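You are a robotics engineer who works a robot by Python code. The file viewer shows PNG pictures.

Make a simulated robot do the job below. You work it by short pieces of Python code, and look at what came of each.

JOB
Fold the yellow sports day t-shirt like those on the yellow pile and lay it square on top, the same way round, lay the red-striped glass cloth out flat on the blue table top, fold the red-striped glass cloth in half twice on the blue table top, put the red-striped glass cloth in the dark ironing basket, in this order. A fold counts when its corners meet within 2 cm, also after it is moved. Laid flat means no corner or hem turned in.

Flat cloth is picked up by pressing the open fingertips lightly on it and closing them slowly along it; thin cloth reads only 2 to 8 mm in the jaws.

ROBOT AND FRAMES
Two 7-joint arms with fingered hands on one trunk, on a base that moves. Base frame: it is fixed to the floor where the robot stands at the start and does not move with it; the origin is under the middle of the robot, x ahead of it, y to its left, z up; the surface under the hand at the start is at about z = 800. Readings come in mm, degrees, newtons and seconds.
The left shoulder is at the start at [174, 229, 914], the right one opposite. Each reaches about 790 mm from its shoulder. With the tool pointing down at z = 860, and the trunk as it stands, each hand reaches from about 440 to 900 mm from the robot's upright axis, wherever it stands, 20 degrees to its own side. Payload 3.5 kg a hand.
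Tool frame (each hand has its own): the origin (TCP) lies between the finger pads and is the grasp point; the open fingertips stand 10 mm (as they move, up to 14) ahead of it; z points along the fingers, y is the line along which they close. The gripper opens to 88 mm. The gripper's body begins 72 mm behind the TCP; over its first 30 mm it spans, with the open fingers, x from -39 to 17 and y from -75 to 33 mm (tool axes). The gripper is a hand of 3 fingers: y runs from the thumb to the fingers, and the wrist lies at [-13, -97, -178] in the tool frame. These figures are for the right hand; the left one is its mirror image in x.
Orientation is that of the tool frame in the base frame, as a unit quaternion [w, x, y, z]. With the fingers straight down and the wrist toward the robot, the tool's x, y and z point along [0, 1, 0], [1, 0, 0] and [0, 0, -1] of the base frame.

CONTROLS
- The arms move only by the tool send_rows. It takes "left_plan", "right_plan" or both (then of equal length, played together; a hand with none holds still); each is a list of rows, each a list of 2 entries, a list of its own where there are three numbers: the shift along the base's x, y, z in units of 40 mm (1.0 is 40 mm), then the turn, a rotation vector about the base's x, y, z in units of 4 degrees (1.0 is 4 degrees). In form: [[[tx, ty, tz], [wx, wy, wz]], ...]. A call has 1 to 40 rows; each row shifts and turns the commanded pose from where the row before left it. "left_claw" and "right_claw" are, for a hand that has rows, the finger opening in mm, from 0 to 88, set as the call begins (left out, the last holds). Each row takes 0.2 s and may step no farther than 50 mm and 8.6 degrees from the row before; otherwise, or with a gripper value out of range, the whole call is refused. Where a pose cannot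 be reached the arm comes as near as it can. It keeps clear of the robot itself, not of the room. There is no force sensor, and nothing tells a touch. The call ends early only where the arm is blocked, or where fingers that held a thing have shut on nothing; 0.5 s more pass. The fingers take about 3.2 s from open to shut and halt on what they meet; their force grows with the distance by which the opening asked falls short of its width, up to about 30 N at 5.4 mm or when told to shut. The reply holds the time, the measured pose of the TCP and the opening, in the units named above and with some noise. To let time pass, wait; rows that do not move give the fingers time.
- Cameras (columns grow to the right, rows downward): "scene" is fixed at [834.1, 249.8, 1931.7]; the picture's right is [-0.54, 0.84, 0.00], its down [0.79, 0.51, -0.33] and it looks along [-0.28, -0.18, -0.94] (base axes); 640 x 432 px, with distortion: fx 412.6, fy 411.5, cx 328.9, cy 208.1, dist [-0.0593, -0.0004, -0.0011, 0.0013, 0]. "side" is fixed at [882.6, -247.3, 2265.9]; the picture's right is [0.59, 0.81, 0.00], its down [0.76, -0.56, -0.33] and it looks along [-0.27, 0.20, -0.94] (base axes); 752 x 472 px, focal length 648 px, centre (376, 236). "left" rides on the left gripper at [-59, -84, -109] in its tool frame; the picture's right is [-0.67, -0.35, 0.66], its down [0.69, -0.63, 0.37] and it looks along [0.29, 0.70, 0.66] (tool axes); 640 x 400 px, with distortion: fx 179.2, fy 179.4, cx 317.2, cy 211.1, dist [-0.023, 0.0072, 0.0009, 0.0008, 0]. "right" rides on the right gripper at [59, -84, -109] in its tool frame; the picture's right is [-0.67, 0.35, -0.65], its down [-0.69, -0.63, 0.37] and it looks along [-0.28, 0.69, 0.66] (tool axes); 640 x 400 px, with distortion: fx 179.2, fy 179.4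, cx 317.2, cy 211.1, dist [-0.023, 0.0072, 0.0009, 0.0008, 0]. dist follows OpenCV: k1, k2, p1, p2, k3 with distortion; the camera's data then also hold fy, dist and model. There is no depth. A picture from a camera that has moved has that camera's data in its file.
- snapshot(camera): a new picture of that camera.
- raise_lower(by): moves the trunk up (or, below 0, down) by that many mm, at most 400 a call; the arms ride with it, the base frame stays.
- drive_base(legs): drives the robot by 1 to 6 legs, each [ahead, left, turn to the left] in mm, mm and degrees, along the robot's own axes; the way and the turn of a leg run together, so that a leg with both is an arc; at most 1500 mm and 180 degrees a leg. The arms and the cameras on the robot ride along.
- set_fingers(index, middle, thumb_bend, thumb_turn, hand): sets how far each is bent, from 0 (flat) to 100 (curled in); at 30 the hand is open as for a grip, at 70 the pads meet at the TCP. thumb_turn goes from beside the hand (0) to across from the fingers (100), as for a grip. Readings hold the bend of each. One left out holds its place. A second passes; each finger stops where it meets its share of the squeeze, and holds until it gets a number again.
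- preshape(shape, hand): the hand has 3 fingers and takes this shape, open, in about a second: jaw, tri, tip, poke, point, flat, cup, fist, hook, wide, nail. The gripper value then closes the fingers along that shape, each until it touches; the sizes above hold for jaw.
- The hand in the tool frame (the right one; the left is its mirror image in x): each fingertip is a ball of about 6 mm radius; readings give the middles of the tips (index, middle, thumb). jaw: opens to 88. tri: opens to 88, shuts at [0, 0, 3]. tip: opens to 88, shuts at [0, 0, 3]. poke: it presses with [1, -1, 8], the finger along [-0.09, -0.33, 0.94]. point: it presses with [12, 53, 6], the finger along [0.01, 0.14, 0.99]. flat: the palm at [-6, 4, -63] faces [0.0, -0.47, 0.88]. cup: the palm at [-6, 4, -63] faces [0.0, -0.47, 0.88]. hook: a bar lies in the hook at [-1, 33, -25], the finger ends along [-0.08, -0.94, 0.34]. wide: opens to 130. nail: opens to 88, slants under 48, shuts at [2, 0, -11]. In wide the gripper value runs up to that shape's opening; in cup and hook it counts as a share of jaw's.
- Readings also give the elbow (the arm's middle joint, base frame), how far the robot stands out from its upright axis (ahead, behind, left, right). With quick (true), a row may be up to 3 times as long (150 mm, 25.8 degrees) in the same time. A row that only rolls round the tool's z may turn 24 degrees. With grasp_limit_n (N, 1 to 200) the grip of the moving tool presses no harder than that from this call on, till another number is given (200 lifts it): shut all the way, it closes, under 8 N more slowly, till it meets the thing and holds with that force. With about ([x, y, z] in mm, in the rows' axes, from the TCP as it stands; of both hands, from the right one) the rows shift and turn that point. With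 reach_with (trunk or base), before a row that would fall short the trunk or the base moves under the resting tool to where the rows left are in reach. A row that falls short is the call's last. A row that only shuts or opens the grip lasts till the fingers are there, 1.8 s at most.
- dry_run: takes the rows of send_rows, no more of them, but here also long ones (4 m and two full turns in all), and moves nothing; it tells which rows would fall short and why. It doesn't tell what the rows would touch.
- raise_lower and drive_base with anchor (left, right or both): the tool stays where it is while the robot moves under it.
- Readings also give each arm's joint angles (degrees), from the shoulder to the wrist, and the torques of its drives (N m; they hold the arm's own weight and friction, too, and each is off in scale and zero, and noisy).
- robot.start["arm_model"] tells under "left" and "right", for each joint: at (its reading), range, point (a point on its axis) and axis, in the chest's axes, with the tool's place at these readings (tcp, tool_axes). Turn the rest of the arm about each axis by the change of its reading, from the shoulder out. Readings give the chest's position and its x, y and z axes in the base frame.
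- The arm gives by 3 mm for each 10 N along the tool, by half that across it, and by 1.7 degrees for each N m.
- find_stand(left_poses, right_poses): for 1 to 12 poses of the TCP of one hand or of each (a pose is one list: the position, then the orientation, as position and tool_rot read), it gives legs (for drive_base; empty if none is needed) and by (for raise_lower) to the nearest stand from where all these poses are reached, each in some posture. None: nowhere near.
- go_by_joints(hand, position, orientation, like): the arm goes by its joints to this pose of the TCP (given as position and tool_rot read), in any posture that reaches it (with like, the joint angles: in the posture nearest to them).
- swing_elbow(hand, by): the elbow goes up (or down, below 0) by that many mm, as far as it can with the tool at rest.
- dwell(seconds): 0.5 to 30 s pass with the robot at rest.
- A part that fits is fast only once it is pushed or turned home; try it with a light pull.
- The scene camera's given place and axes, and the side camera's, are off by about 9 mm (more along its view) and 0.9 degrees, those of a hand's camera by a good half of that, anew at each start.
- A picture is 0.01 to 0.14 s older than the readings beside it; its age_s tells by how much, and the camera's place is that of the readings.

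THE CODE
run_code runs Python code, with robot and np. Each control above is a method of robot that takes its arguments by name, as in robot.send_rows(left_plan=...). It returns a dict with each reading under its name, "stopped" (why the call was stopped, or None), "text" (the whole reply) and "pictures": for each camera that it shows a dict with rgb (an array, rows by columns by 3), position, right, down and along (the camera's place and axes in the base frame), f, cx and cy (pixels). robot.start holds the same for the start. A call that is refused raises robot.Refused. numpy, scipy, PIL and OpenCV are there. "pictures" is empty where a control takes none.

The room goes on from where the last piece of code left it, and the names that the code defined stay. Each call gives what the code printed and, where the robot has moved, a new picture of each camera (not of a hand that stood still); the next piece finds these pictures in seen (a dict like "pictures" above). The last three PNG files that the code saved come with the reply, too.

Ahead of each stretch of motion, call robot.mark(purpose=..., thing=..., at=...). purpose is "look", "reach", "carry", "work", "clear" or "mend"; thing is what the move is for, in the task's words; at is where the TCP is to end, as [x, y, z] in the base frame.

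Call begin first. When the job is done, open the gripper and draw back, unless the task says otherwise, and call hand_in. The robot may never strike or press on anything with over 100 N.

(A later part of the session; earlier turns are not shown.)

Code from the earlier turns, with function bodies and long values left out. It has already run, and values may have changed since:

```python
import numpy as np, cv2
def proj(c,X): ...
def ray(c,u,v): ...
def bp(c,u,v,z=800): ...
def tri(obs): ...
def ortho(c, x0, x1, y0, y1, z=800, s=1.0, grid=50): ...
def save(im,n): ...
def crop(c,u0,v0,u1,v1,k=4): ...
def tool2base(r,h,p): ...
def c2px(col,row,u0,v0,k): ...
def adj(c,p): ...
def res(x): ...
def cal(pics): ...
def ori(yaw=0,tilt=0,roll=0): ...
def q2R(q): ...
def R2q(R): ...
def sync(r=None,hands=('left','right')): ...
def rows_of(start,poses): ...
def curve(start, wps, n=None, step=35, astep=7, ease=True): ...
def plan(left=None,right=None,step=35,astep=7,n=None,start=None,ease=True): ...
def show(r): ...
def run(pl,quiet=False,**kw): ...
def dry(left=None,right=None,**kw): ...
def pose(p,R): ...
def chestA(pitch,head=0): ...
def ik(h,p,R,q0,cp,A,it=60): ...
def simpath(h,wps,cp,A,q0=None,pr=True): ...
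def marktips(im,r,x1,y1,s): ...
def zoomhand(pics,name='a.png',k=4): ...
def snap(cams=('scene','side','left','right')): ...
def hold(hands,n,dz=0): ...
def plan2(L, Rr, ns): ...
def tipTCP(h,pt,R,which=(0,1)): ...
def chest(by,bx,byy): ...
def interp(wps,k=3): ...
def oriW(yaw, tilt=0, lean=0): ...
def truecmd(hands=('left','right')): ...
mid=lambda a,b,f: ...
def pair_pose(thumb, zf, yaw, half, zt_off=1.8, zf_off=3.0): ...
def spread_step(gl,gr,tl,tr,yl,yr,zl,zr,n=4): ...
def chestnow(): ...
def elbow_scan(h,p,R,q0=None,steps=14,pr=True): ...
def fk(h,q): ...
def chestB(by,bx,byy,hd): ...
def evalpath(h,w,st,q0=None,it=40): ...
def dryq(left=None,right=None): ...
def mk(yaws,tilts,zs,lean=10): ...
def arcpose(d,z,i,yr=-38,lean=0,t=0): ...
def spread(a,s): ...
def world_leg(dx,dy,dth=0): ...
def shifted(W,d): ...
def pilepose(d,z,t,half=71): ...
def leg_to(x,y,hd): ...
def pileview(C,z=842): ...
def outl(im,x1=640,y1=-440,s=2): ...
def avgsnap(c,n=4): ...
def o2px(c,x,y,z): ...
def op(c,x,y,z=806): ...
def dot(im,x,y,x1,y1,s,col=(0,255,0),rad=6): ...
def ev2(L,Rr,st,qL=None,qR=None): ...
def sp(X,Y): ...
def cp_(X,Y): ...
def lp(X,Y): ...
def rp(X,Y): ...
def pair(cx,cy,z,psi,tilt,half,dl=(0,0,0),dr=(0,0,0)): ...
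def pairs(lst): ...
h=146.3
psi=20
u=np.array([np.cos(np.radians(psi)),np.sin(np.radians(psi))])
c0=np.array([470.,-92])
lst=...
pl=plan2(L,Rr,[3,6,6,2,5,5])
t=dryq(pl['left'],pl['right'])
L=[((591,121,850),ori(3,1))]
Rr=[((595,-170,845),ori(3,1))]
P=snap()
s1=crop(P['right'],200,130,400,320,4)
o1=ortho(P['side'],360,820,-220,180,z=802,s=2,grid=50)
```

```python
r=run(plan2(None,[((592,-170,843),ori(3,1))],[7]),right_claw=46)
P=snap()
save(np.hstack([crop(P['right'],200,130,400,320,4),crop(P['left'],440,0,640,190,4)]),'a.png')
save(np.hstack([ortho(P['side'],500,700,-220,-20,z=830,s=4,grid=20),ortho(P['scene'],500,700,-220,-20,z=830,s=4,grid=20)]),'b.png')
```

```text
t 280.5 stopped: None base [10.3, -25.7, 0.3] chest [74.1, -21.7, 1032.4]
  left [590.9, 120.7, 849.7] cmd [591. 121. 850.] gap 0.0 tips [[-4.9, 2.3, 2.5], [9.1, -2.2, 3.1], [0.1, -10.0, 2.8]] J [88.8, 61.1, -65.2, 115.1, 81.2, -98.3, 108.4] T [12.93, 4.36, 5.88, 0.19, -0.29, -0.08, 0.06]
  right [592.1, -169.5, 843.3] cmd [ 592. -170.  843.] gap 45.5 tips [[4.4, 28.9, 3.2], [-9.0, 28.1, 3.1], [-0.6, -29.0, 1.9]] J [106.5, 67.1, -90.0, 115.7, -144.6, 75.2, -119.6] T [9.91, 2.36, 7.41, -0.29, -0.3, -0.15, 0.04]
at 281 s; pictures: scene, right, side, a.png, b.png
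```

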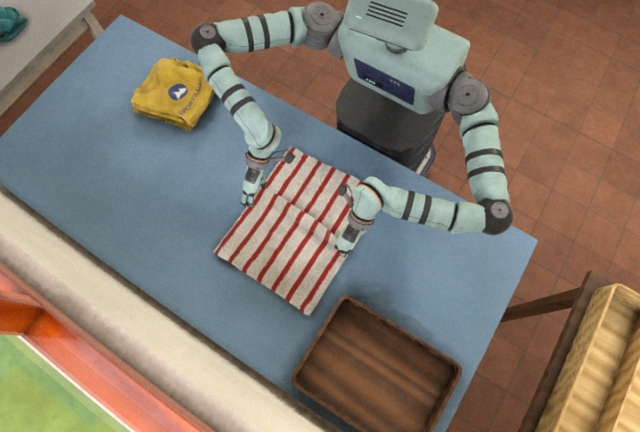

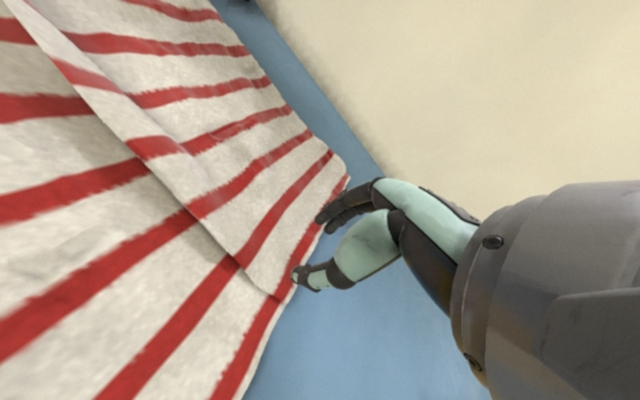

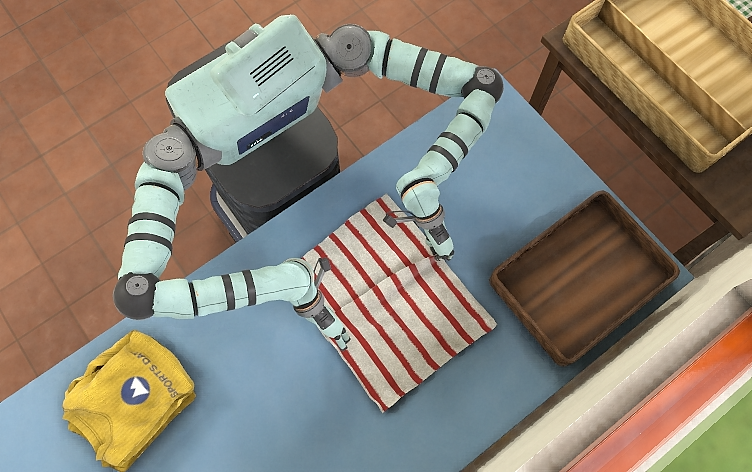

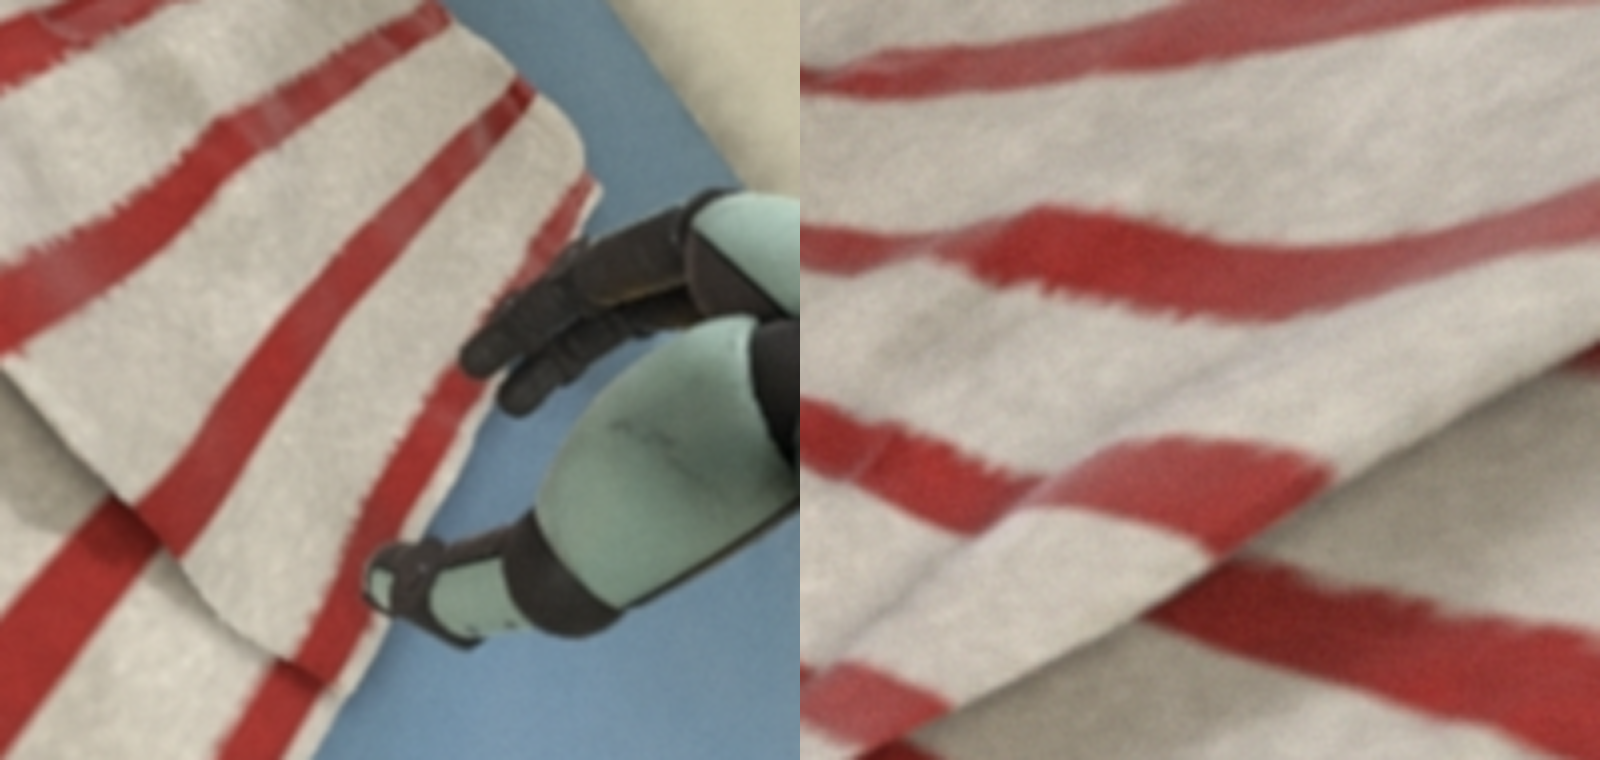

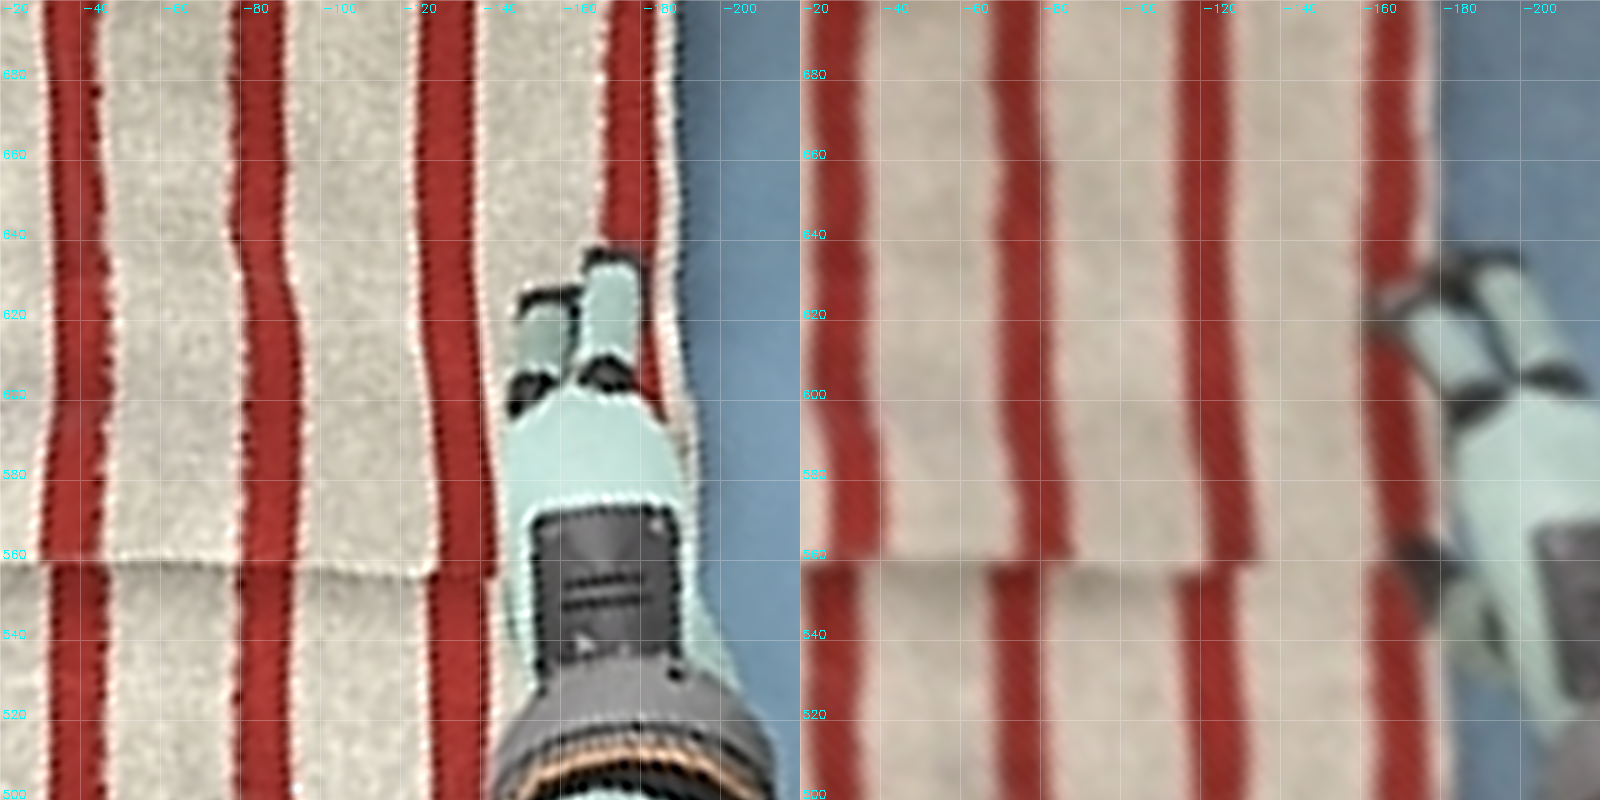

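```python
R3=ori(3,1)
L=[((591,121,848),R3),((593,121,843),R3),((630,121,816),R3)]
Rr=[((648,-167,832),R3),((657,-166,809.3),R3),((750,-158,809.3),R3)]
pl=plan2(L,Rr,[3,3,9]); t=dryq(pl['left'],pl['right']); print(t)
if 'every row' in t:
    robot.mark(purpose='mend',thing='red-striped glass cloth',at=[750,-158,809])
    r=run(pl)
    P=snap()
    save(np.hstack([ortho(P['side'],350,920,-220,200,z=802,s=2,grid=50),ortho(P['scene'],350,920,-220,200,z=802,s=2,grid=50)]),'b.png')
```

```text
every row is in reach
t 284.0 stopped: None base [10.3, -25.7, 0.3] chest [74.3, -21.3, 1032.5]
  left [630.2, 120.7, 815.7] cmd [630. 121. 816.] gap 0.0 tips [[-4.9, 2.3, 2.5], [9.1, -2.2, 3.1], [0.1, -10.0, 2.8]] J [86.6, 56.5, -66.9, 104.7, 74.5, -90.6, 101.1] T [13.88, 5.11, 5.94, 0.73, -0.35, -0.11, 0.08]
  right [750.3, -157.2, 810.3] cmd [ 750.  -158.   809.3] gap 47.7 tips [[4.4, 28.9, 3.2], [-8.7, 27.6, 3.1], [0.2, -32.8, 1.9]] J [102.2, 44.9, -87.6, 66.9, -127.9, 59.6, -142.5] T [12.27, 3.67, 5.92, -0.34, -0.17, -0.25, 0.04]
at 284 s; pictures: scene, right, left, side, b.png
```

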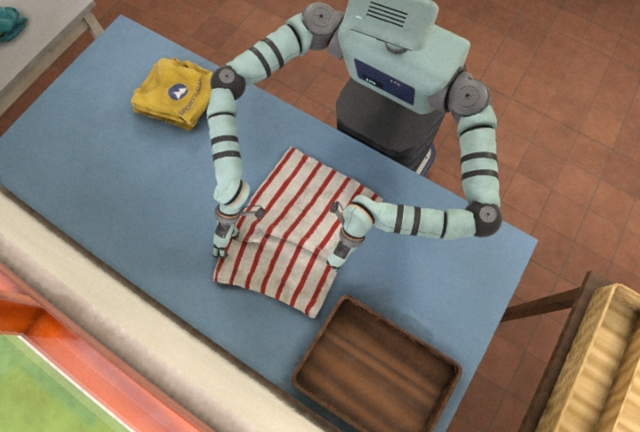

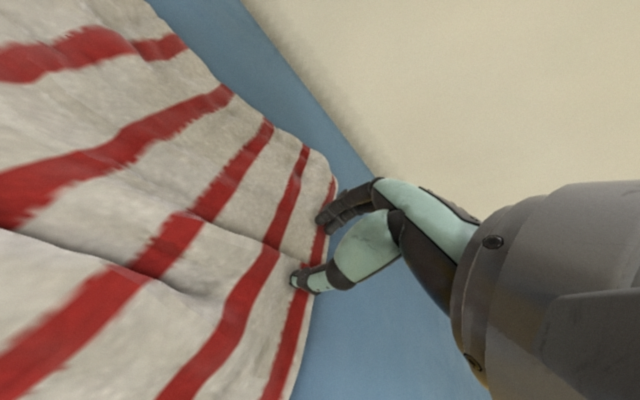

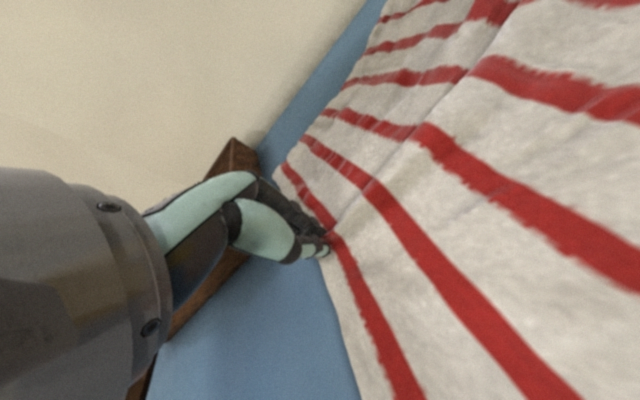

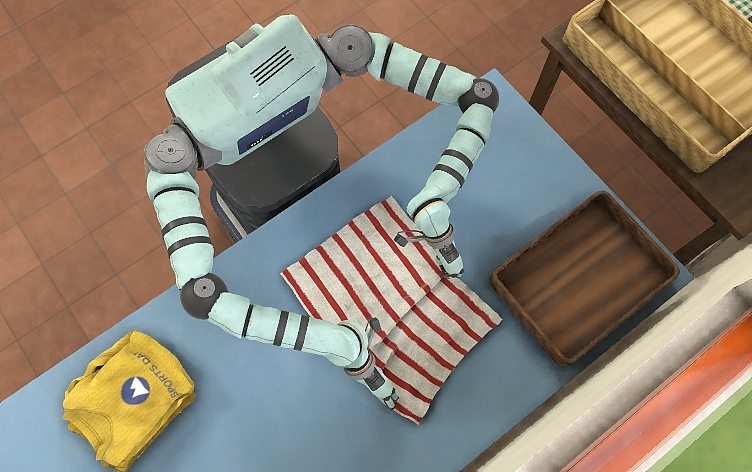

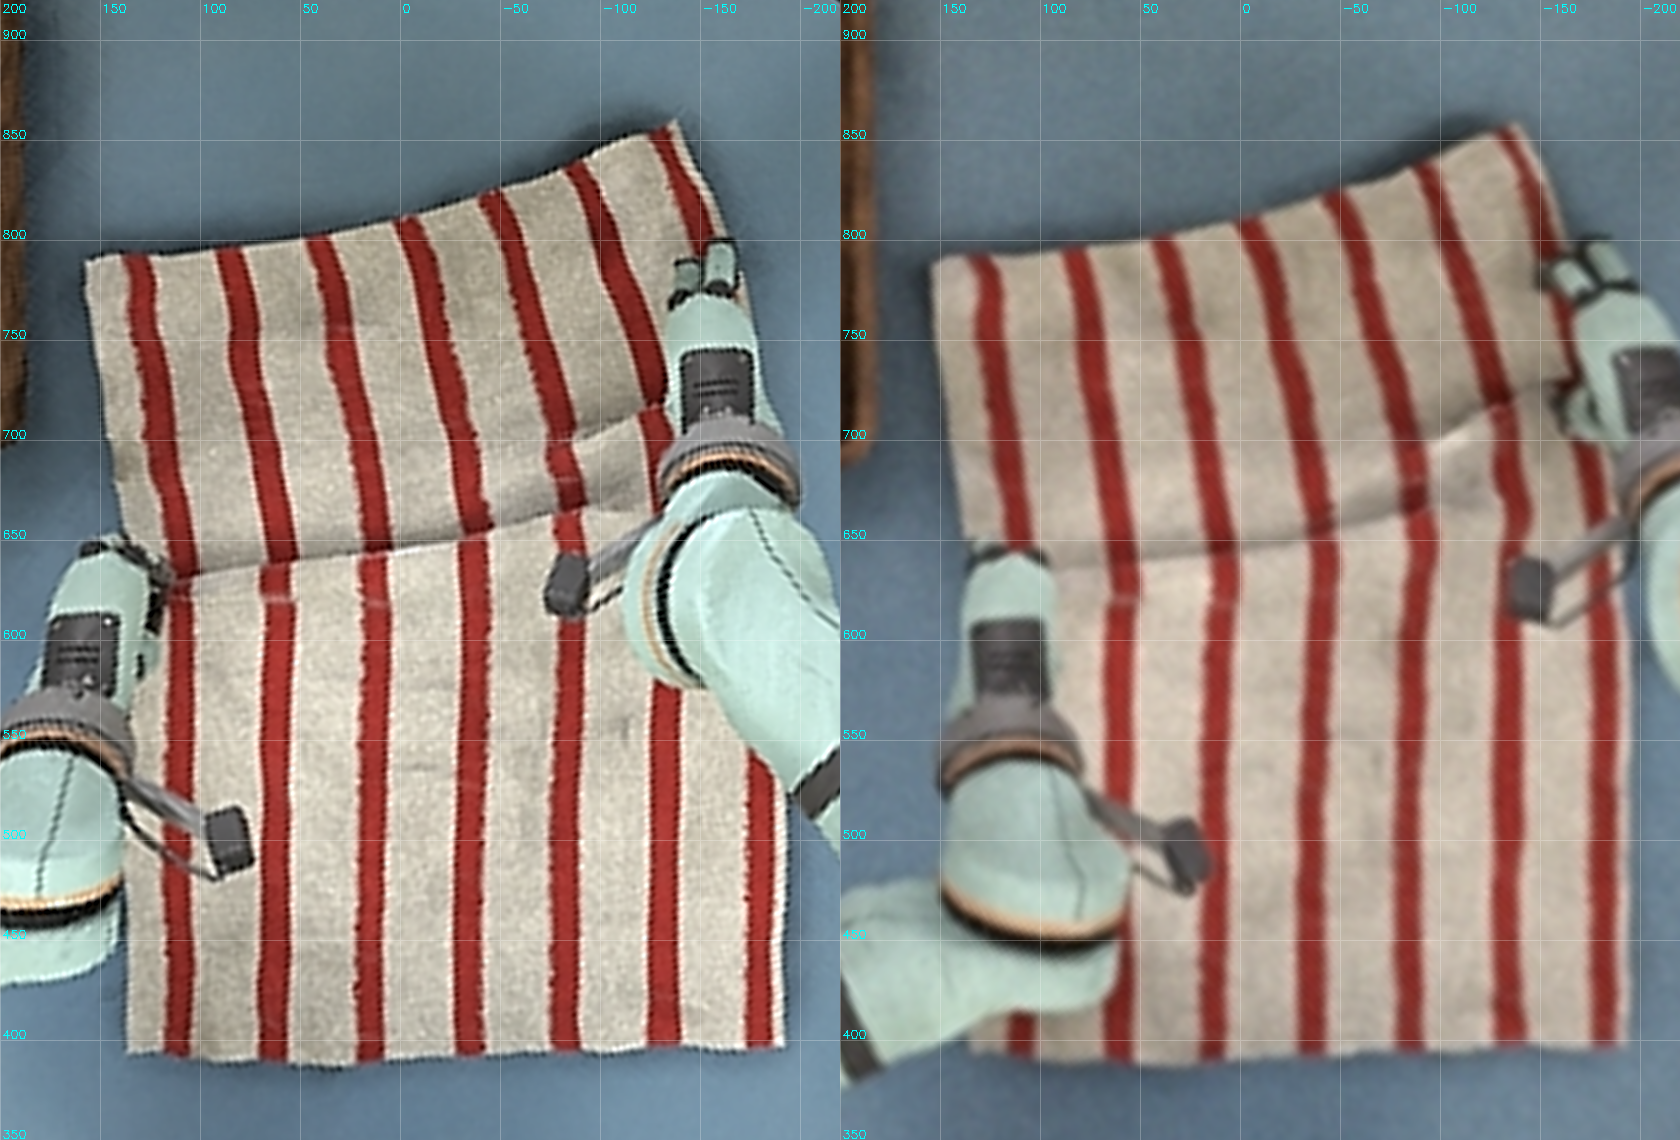

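```python
Rr=[((742,-159,830),R3),((690,-167,848),R3),((642,-173,840),ori(4,1))]
robot.mark(purpose='mend',thing='red-striped glass cloth',at=[640,-173,809])
r=run(plan2(None,Rr,[2,3,3]),right_claw=36)
S={c:avgsnap(c,4) for c in ('scene','side','left','right')}
save(np.hstack([ortho(S[c],380,880,-230,-80,z=802,s=2.4,grid=20) for c in ('side','scene','right')]),'b.png')
save(crop(S['right'],180,120,420,380,4),'a.png')
```

```text
t 286.0 stopped: None base [10.3, -25.7, 0.3] chest [74.0, -21.8, 1032.6]
  left [630.0, 120.4, 816.0] cmd [630. 121. 816.] gap 0.0 tips [[-4.9, 2.3, 2.5], [9.1, -2.2, 3.1], [0.1, -10.0, 2.8]] J [86.5, 56.5, -66.9, 104.7, 74.5, -90.5, 101.1] T [13.81, 4.16, 5.89, 0.25, -0.29, -0.03, 0.02]
  right [641.6, -172.5, 840.4] cmd [ 642. -173.  840.] gap 35.1 tips [[5.1, 23.4, 2.5], [-9.6, 23.9, 3.8], [-0.4, -23.6, 2.3]] J [105.9, 63.1, -90.1, 103.5, -139.7, 69.1, -125.3] T [11.07, 2.5, 7.55, -0.8, -0.22, -0.23, -0.01]
at 286 s; pictures: scene, right, side, b.png, a.png
```

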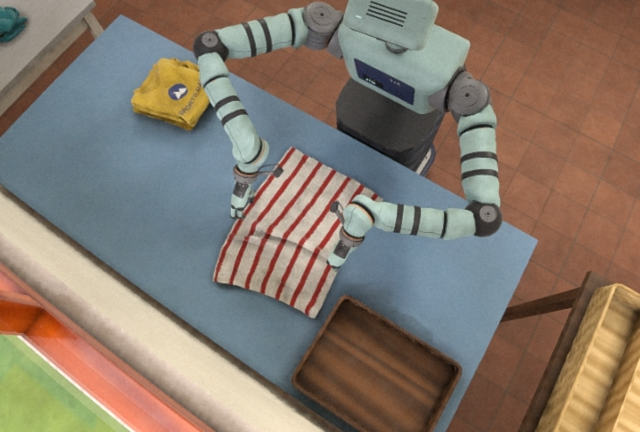

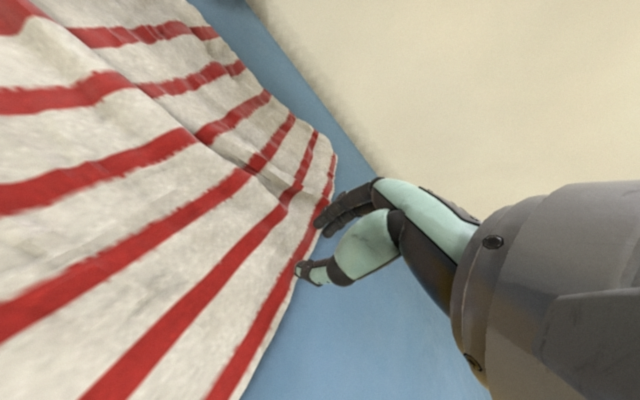

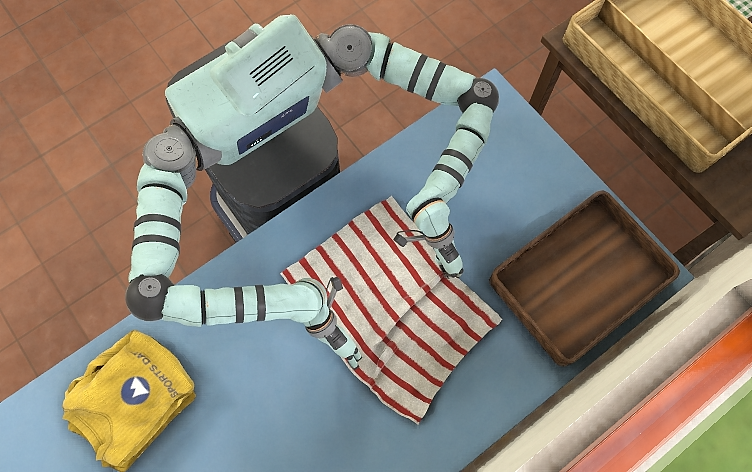

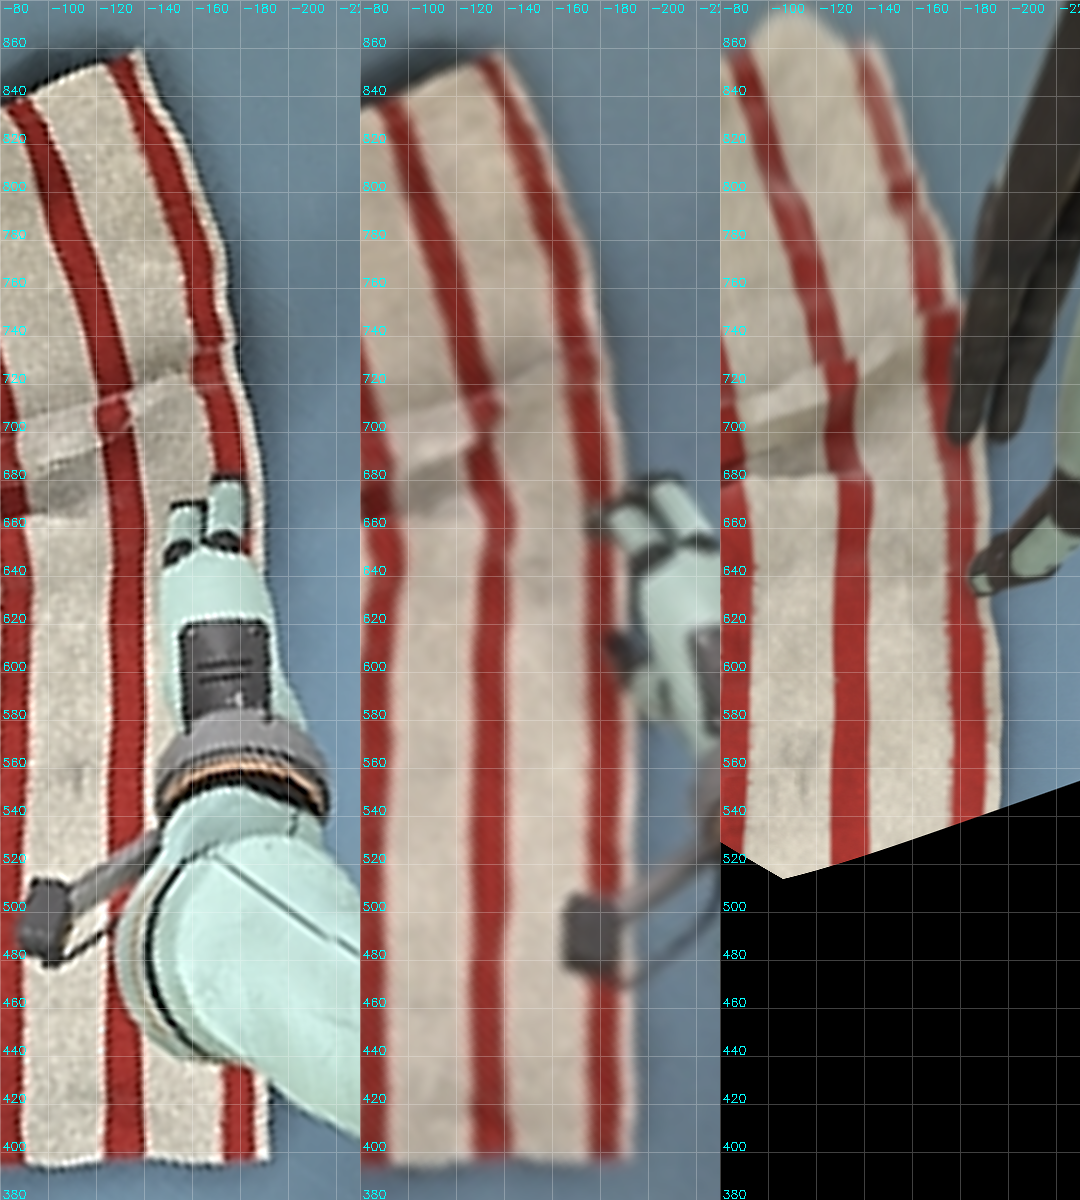

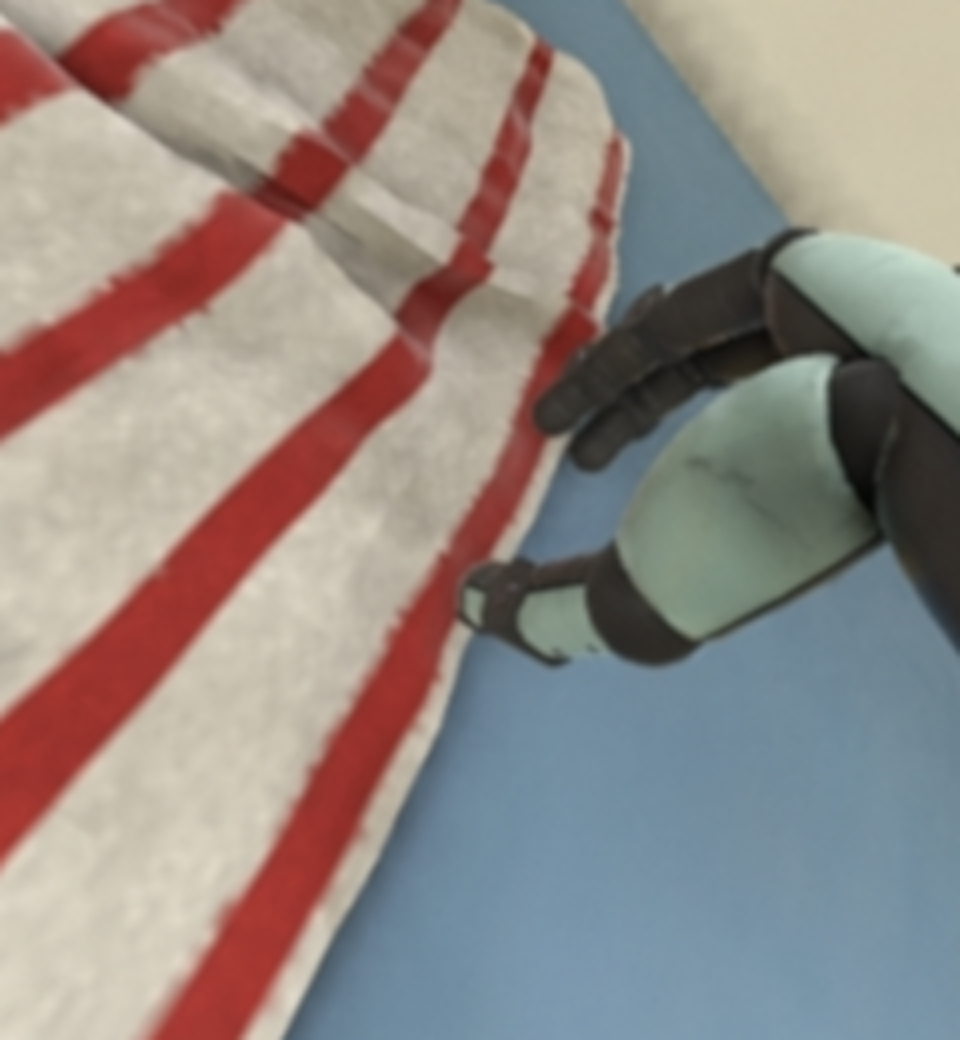

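```python
R4=ori(4,2)
r=run(plan2(None,[((638.5,-173.5,820),R4),((638.5,-173.5,808.7),R4)],[2,2]),quiet=True)
r=run(hold(['right'],8,0),right_claw=0)
P=snap(); s1=crop(P['right'],200,130,400,320,4); o1=ortho(P['side'],360,880,-220,180,z=802,s=2,grid=50)
robot.mark(purpose='work',thing='red-striped glass cloth',at=[420,45,1062])
L=[((618,120,840),ori(3.5,1)),((603,119,885),ori(4.5,1))]
Rr=[((634,-173,838),ori(4,1.5)),((622,-173.5,885),ori(4.5,1))]
r=run(plan2(L,Rr,[2,3]))
P=snap()
save(np.hstack([s1,crop(P['right'],200,130,400,320,4)]),'a.png')
save(np.hstack([o1,ortho(P['side'],360,880,-220,180,z=802,s=2,grid=50)]),'b.png')
save(ortho(P['scene'],360,880,-220,180,z=802,s=2,grid=50),'c.png')
```

```text
t 290.8 stopped: None base [10.3, -25.7, 0.3] chest [73.8, -21.5, 1032.6]
  left [629.9, 120.6, 816.0] cmd [630. 121. 816.] gap 0.0 tips [[-4.9, 2.3, 2.5], [9.1, -2.2, 3.1], [-0.1, -9.2, 3.4]] J [86.6, 56.5, -66.9, 104.7, 74.5, -90.5, 101.0] T [13.74, 4.57, 5.95, 0.48, -0.27, -0.04, 0.04]
  right [638.0, -172.3, 810.2] cmd [ 638.5 -173.5  808.7] gap 0.0 tips [[4.7, -0.8, 2.6], [-9.3, -2.4, 3.3], [-0.7, 2.4, 1.8]] J [102.4, 62.2, -91.0, 104.3, -144.9, 67.0, -121.1] T [9.48, 2.96, 5.67, -0.1, 0.05, 0.12, -0.02]
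t 293.4 stopped: None base [10.3, -25.7, 0.3] chest [74.3, -21.6, 1032.5]
  left [602.8, 119.0, 885.1] cmd [603. 119. 885.] gap 0.0 tips [[-4.9, 2.3, 2.5], [9.1, -2.2, 3.1], [0.1, -9.6, 2.6]] J [94.2, 60.9, -65.1, 111.7, 87.4, -100.9, 108.3] T [13.23, 4.7, 5.88, 0.03, -0.3, -0.13, 0.06]
  right [622.0, -173.0, 885.4] cmd [ 622.  -173.5  885. ] gap 0.0 tips [[6.8, 2.8, 4.1], [-10.2, 0.0, 2.3], [-0.6, -0.8, 1.3]] J [111.1, 67.1, -88.9, 108.4, -135.3, 73.4, -129.0] T [10.84, 2.73, 7.56, -0.75, -0.31, -0.16, 0.07]
at 294 s; pictures: scene, right, left, side, a.png, b.png, c.png
```

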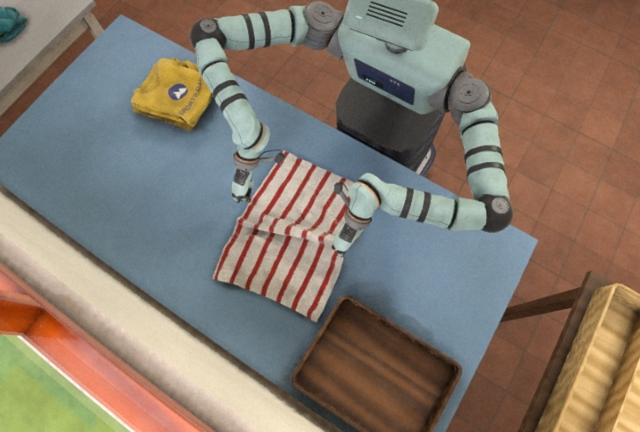

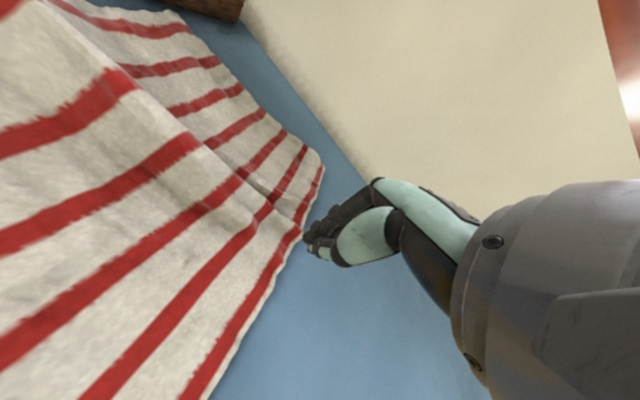

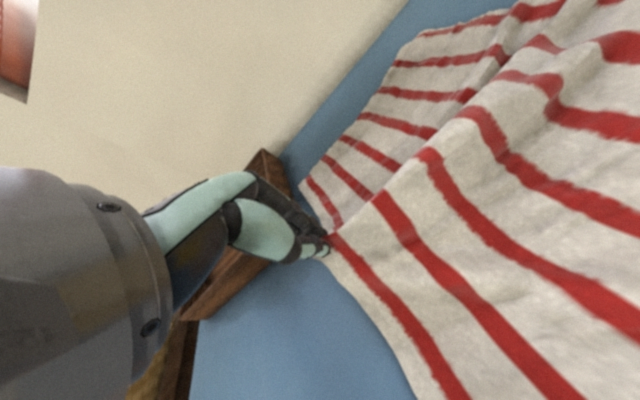

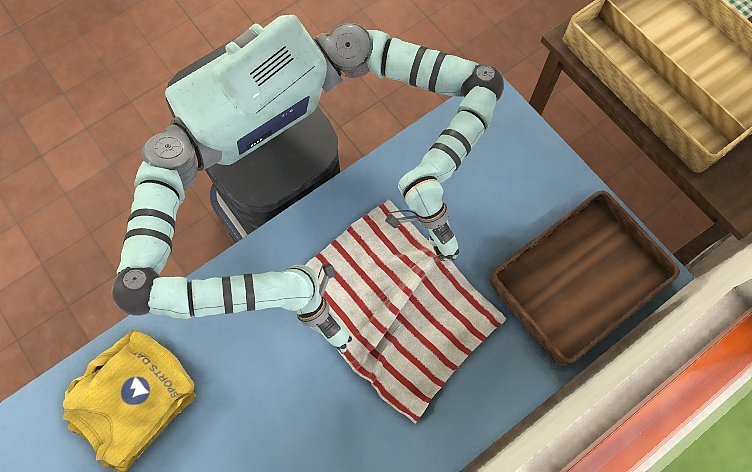

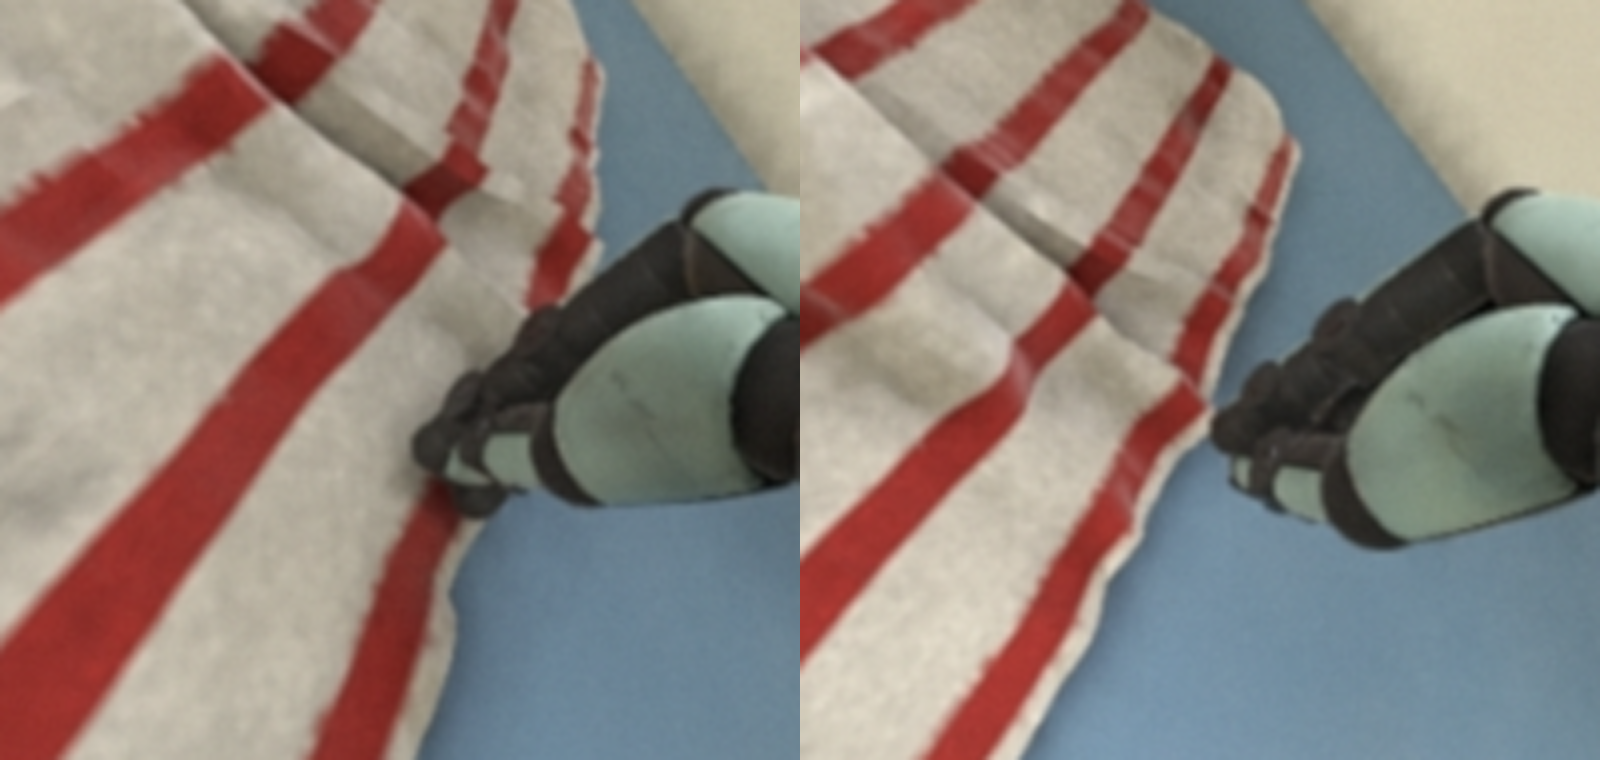

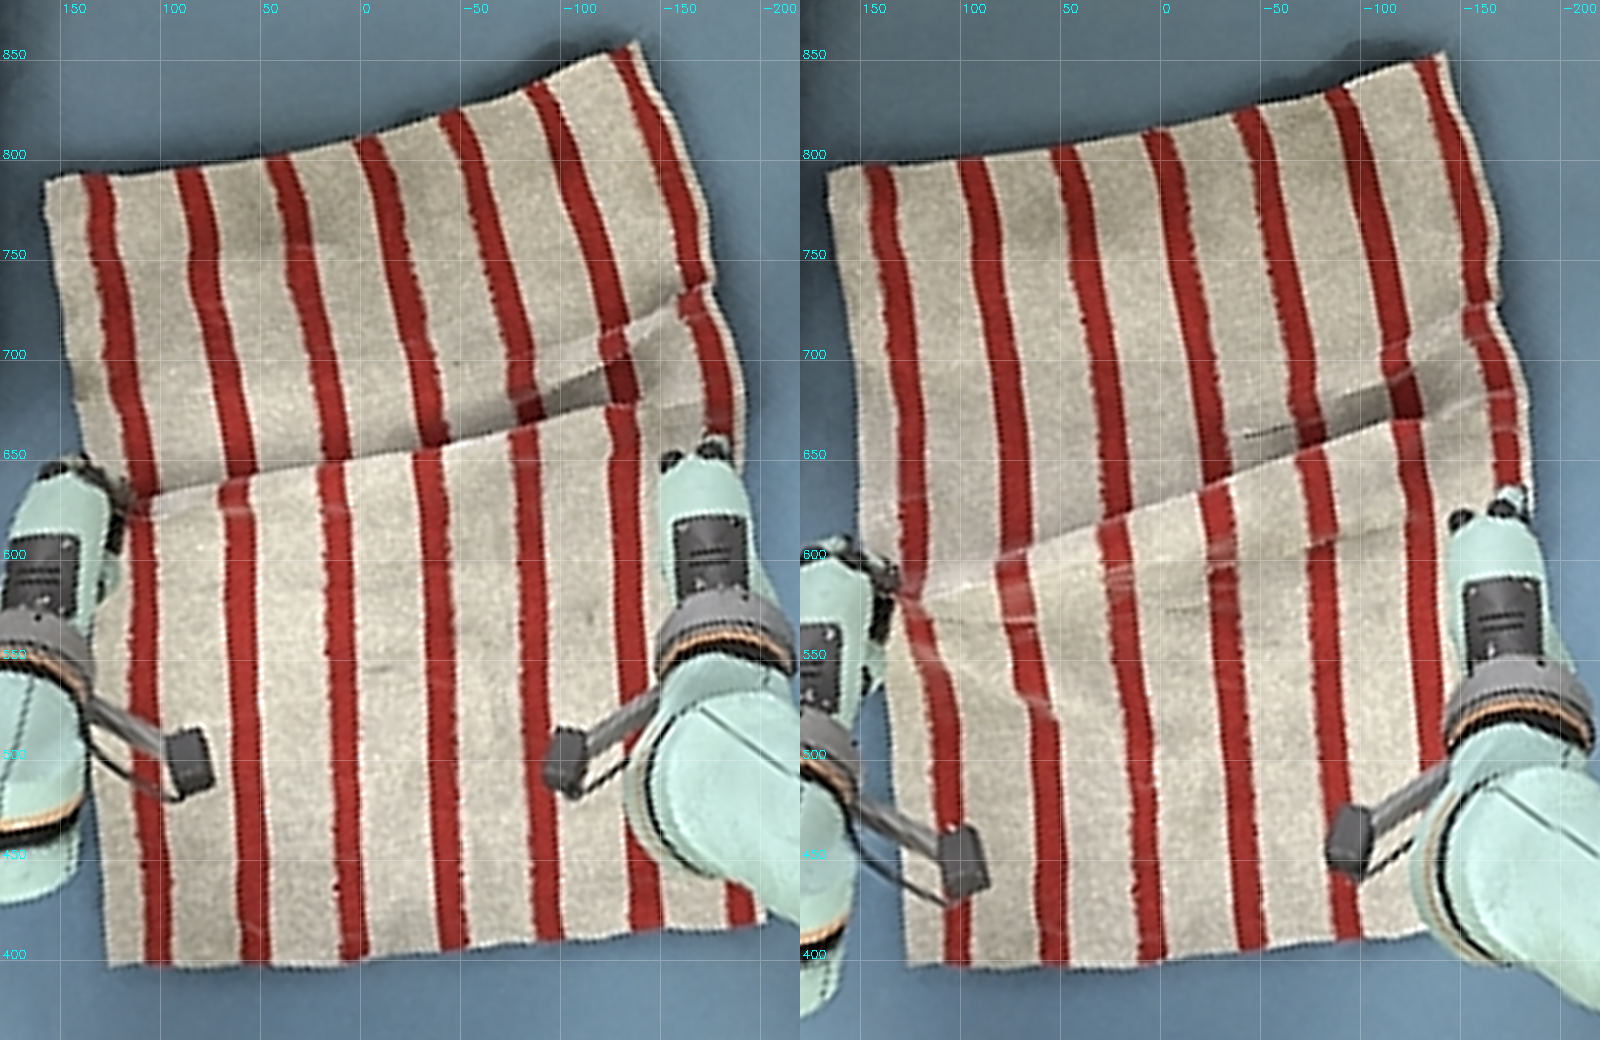

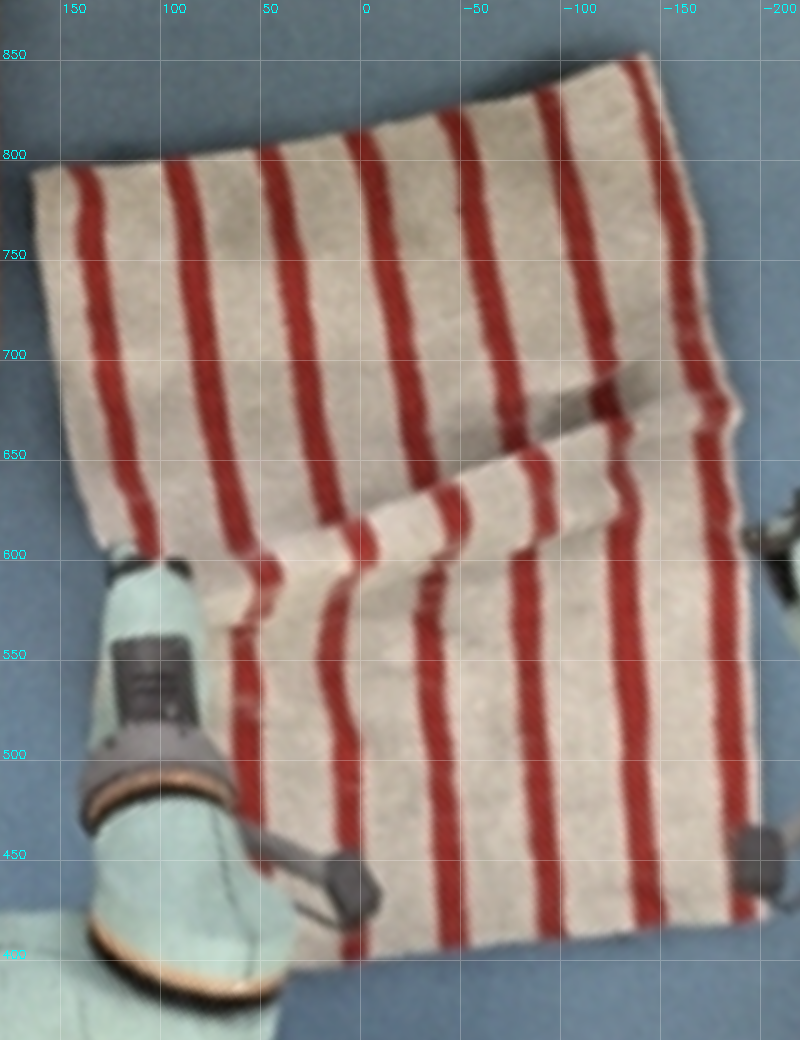

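```python
R8=ori(9,0,-4)
L=[((615,120,860),R3),((624,120,835),R3),((630,120,820),R3),((640,120,816),R3)]
Rr=[((730,-152,870),ori(7,0,-2)),((788,-139,830),R8),((795,-138,809),R8),((856,-129,809),R8)]
pl=plan2(L,Rr,[3,3,2,6]); t=dryq(pl['left'],pl['right']); print(t)
if 'every row' not in t:
    for tl in (8,14):
        R8=ori(9,tl,-4); Rr=[((730,-152,870),ori(7,tl/2,-2)),((788,-139,830),R8),((795,-138,812),R8),((856,-129,812),R8)]
        pl=plan2(L,Rr,[3,3,2,6]); print(tl,dryq(pl['left'],pl['right']))
```

```text
right hand would fall short: row 10, 11, 12, 13, 14 (row 10: joint 7 at its end (1 is at the shoulder); short by 6.0 mm and 0.0 degrees; the last pose
8 right hand would fall short: row 13, 14 (row 13: joint 7 at its end (1 is at the shoulder); short by 12.0 mm and 0.0 degrees; the last pose is in reac
14 right hand would fall short: row 14 (row 14: joint 7 at its end (1 is at the shoulder); short by 11.0 mm and 0.0 degrees; the last pose is in reach wi
at 294 s; pictures: scene, side
```

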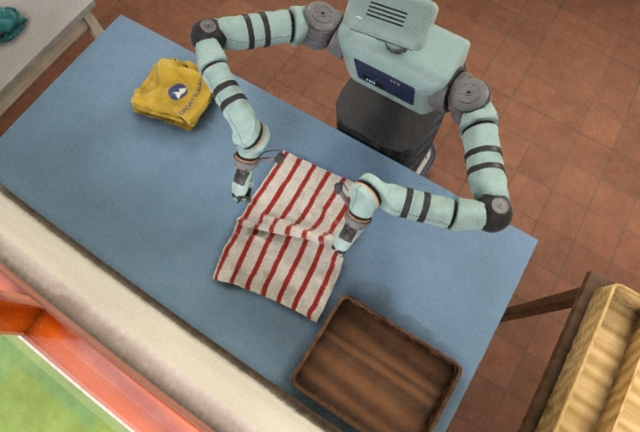

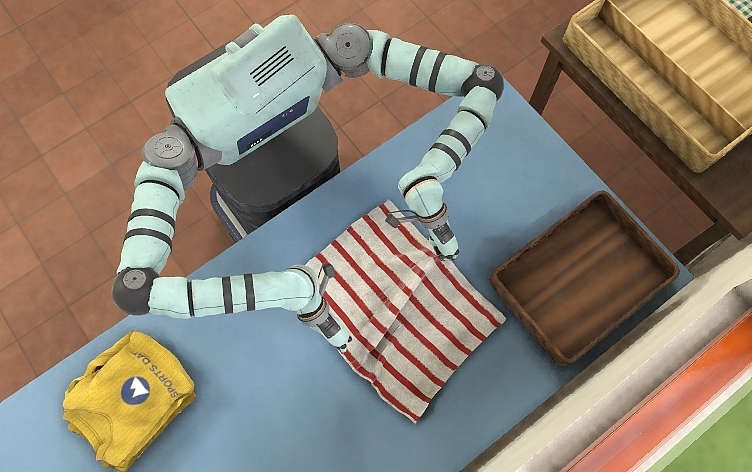

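```python
R8=ori(0,14,0)
Rr=[((715,-156,868),ori(2,7,0)),((771,-147,835),R8),((777,-146,814),R8),((838,-137,814),R8)]
pl=plan2(L,Rr,[3,3,2,6]); t=dryq(pl['left'],pl['right']); print(t)
if 'every row' in t:
    robot.mark(purpose='mend',thing='red-striped glass cloth',at=[838,-137,814])
    r=run(pl,right_claw=36)
    P=snap()
    save(np.hstack([ortho(P['side'],370,930,-220,200,z=802,s=2,grid=50),ortho(P['scene'],370,930,-220,200,z=802,s=2,grid=50)]),'b.png')
```

```text
every row is in reach
t 297.4 stopped: None base [10.3, -25.7, 0.3] chest [73.6, -21.0, 1032.6]
  left [640.7, 120.0, 815.7] cmd [640. 120. 816.] gap 0.0 tips [[-4.9, 2.3, 2.5], [9.1, -2.2, 3.1], [0.2, -8.7, 3.1]] J [86.5, 55.0, -66.1, 101.4, 74.7, -90.2, 98.8] T [14.3, 4.59, 5.98, 0.68, -0.22, -0.11, 0.05]
  right [839.2, -135.6, 815.5] cmd [ 838. -137.  814.] gap 37.0 tips [[4.8, 24.5, 2.9], [-10.2, 23.4, 4.3], [0.0, -25.1, 2.1]] J [100.8, 26.2, -83.9, 33.1, -129.5, 44.7, -144.5] T [12.08, 3.53, 2.44, -0.39, -0.19, -0.01, -0.01]
at 297 s; pictures: scene, right, left, side, b.png
```

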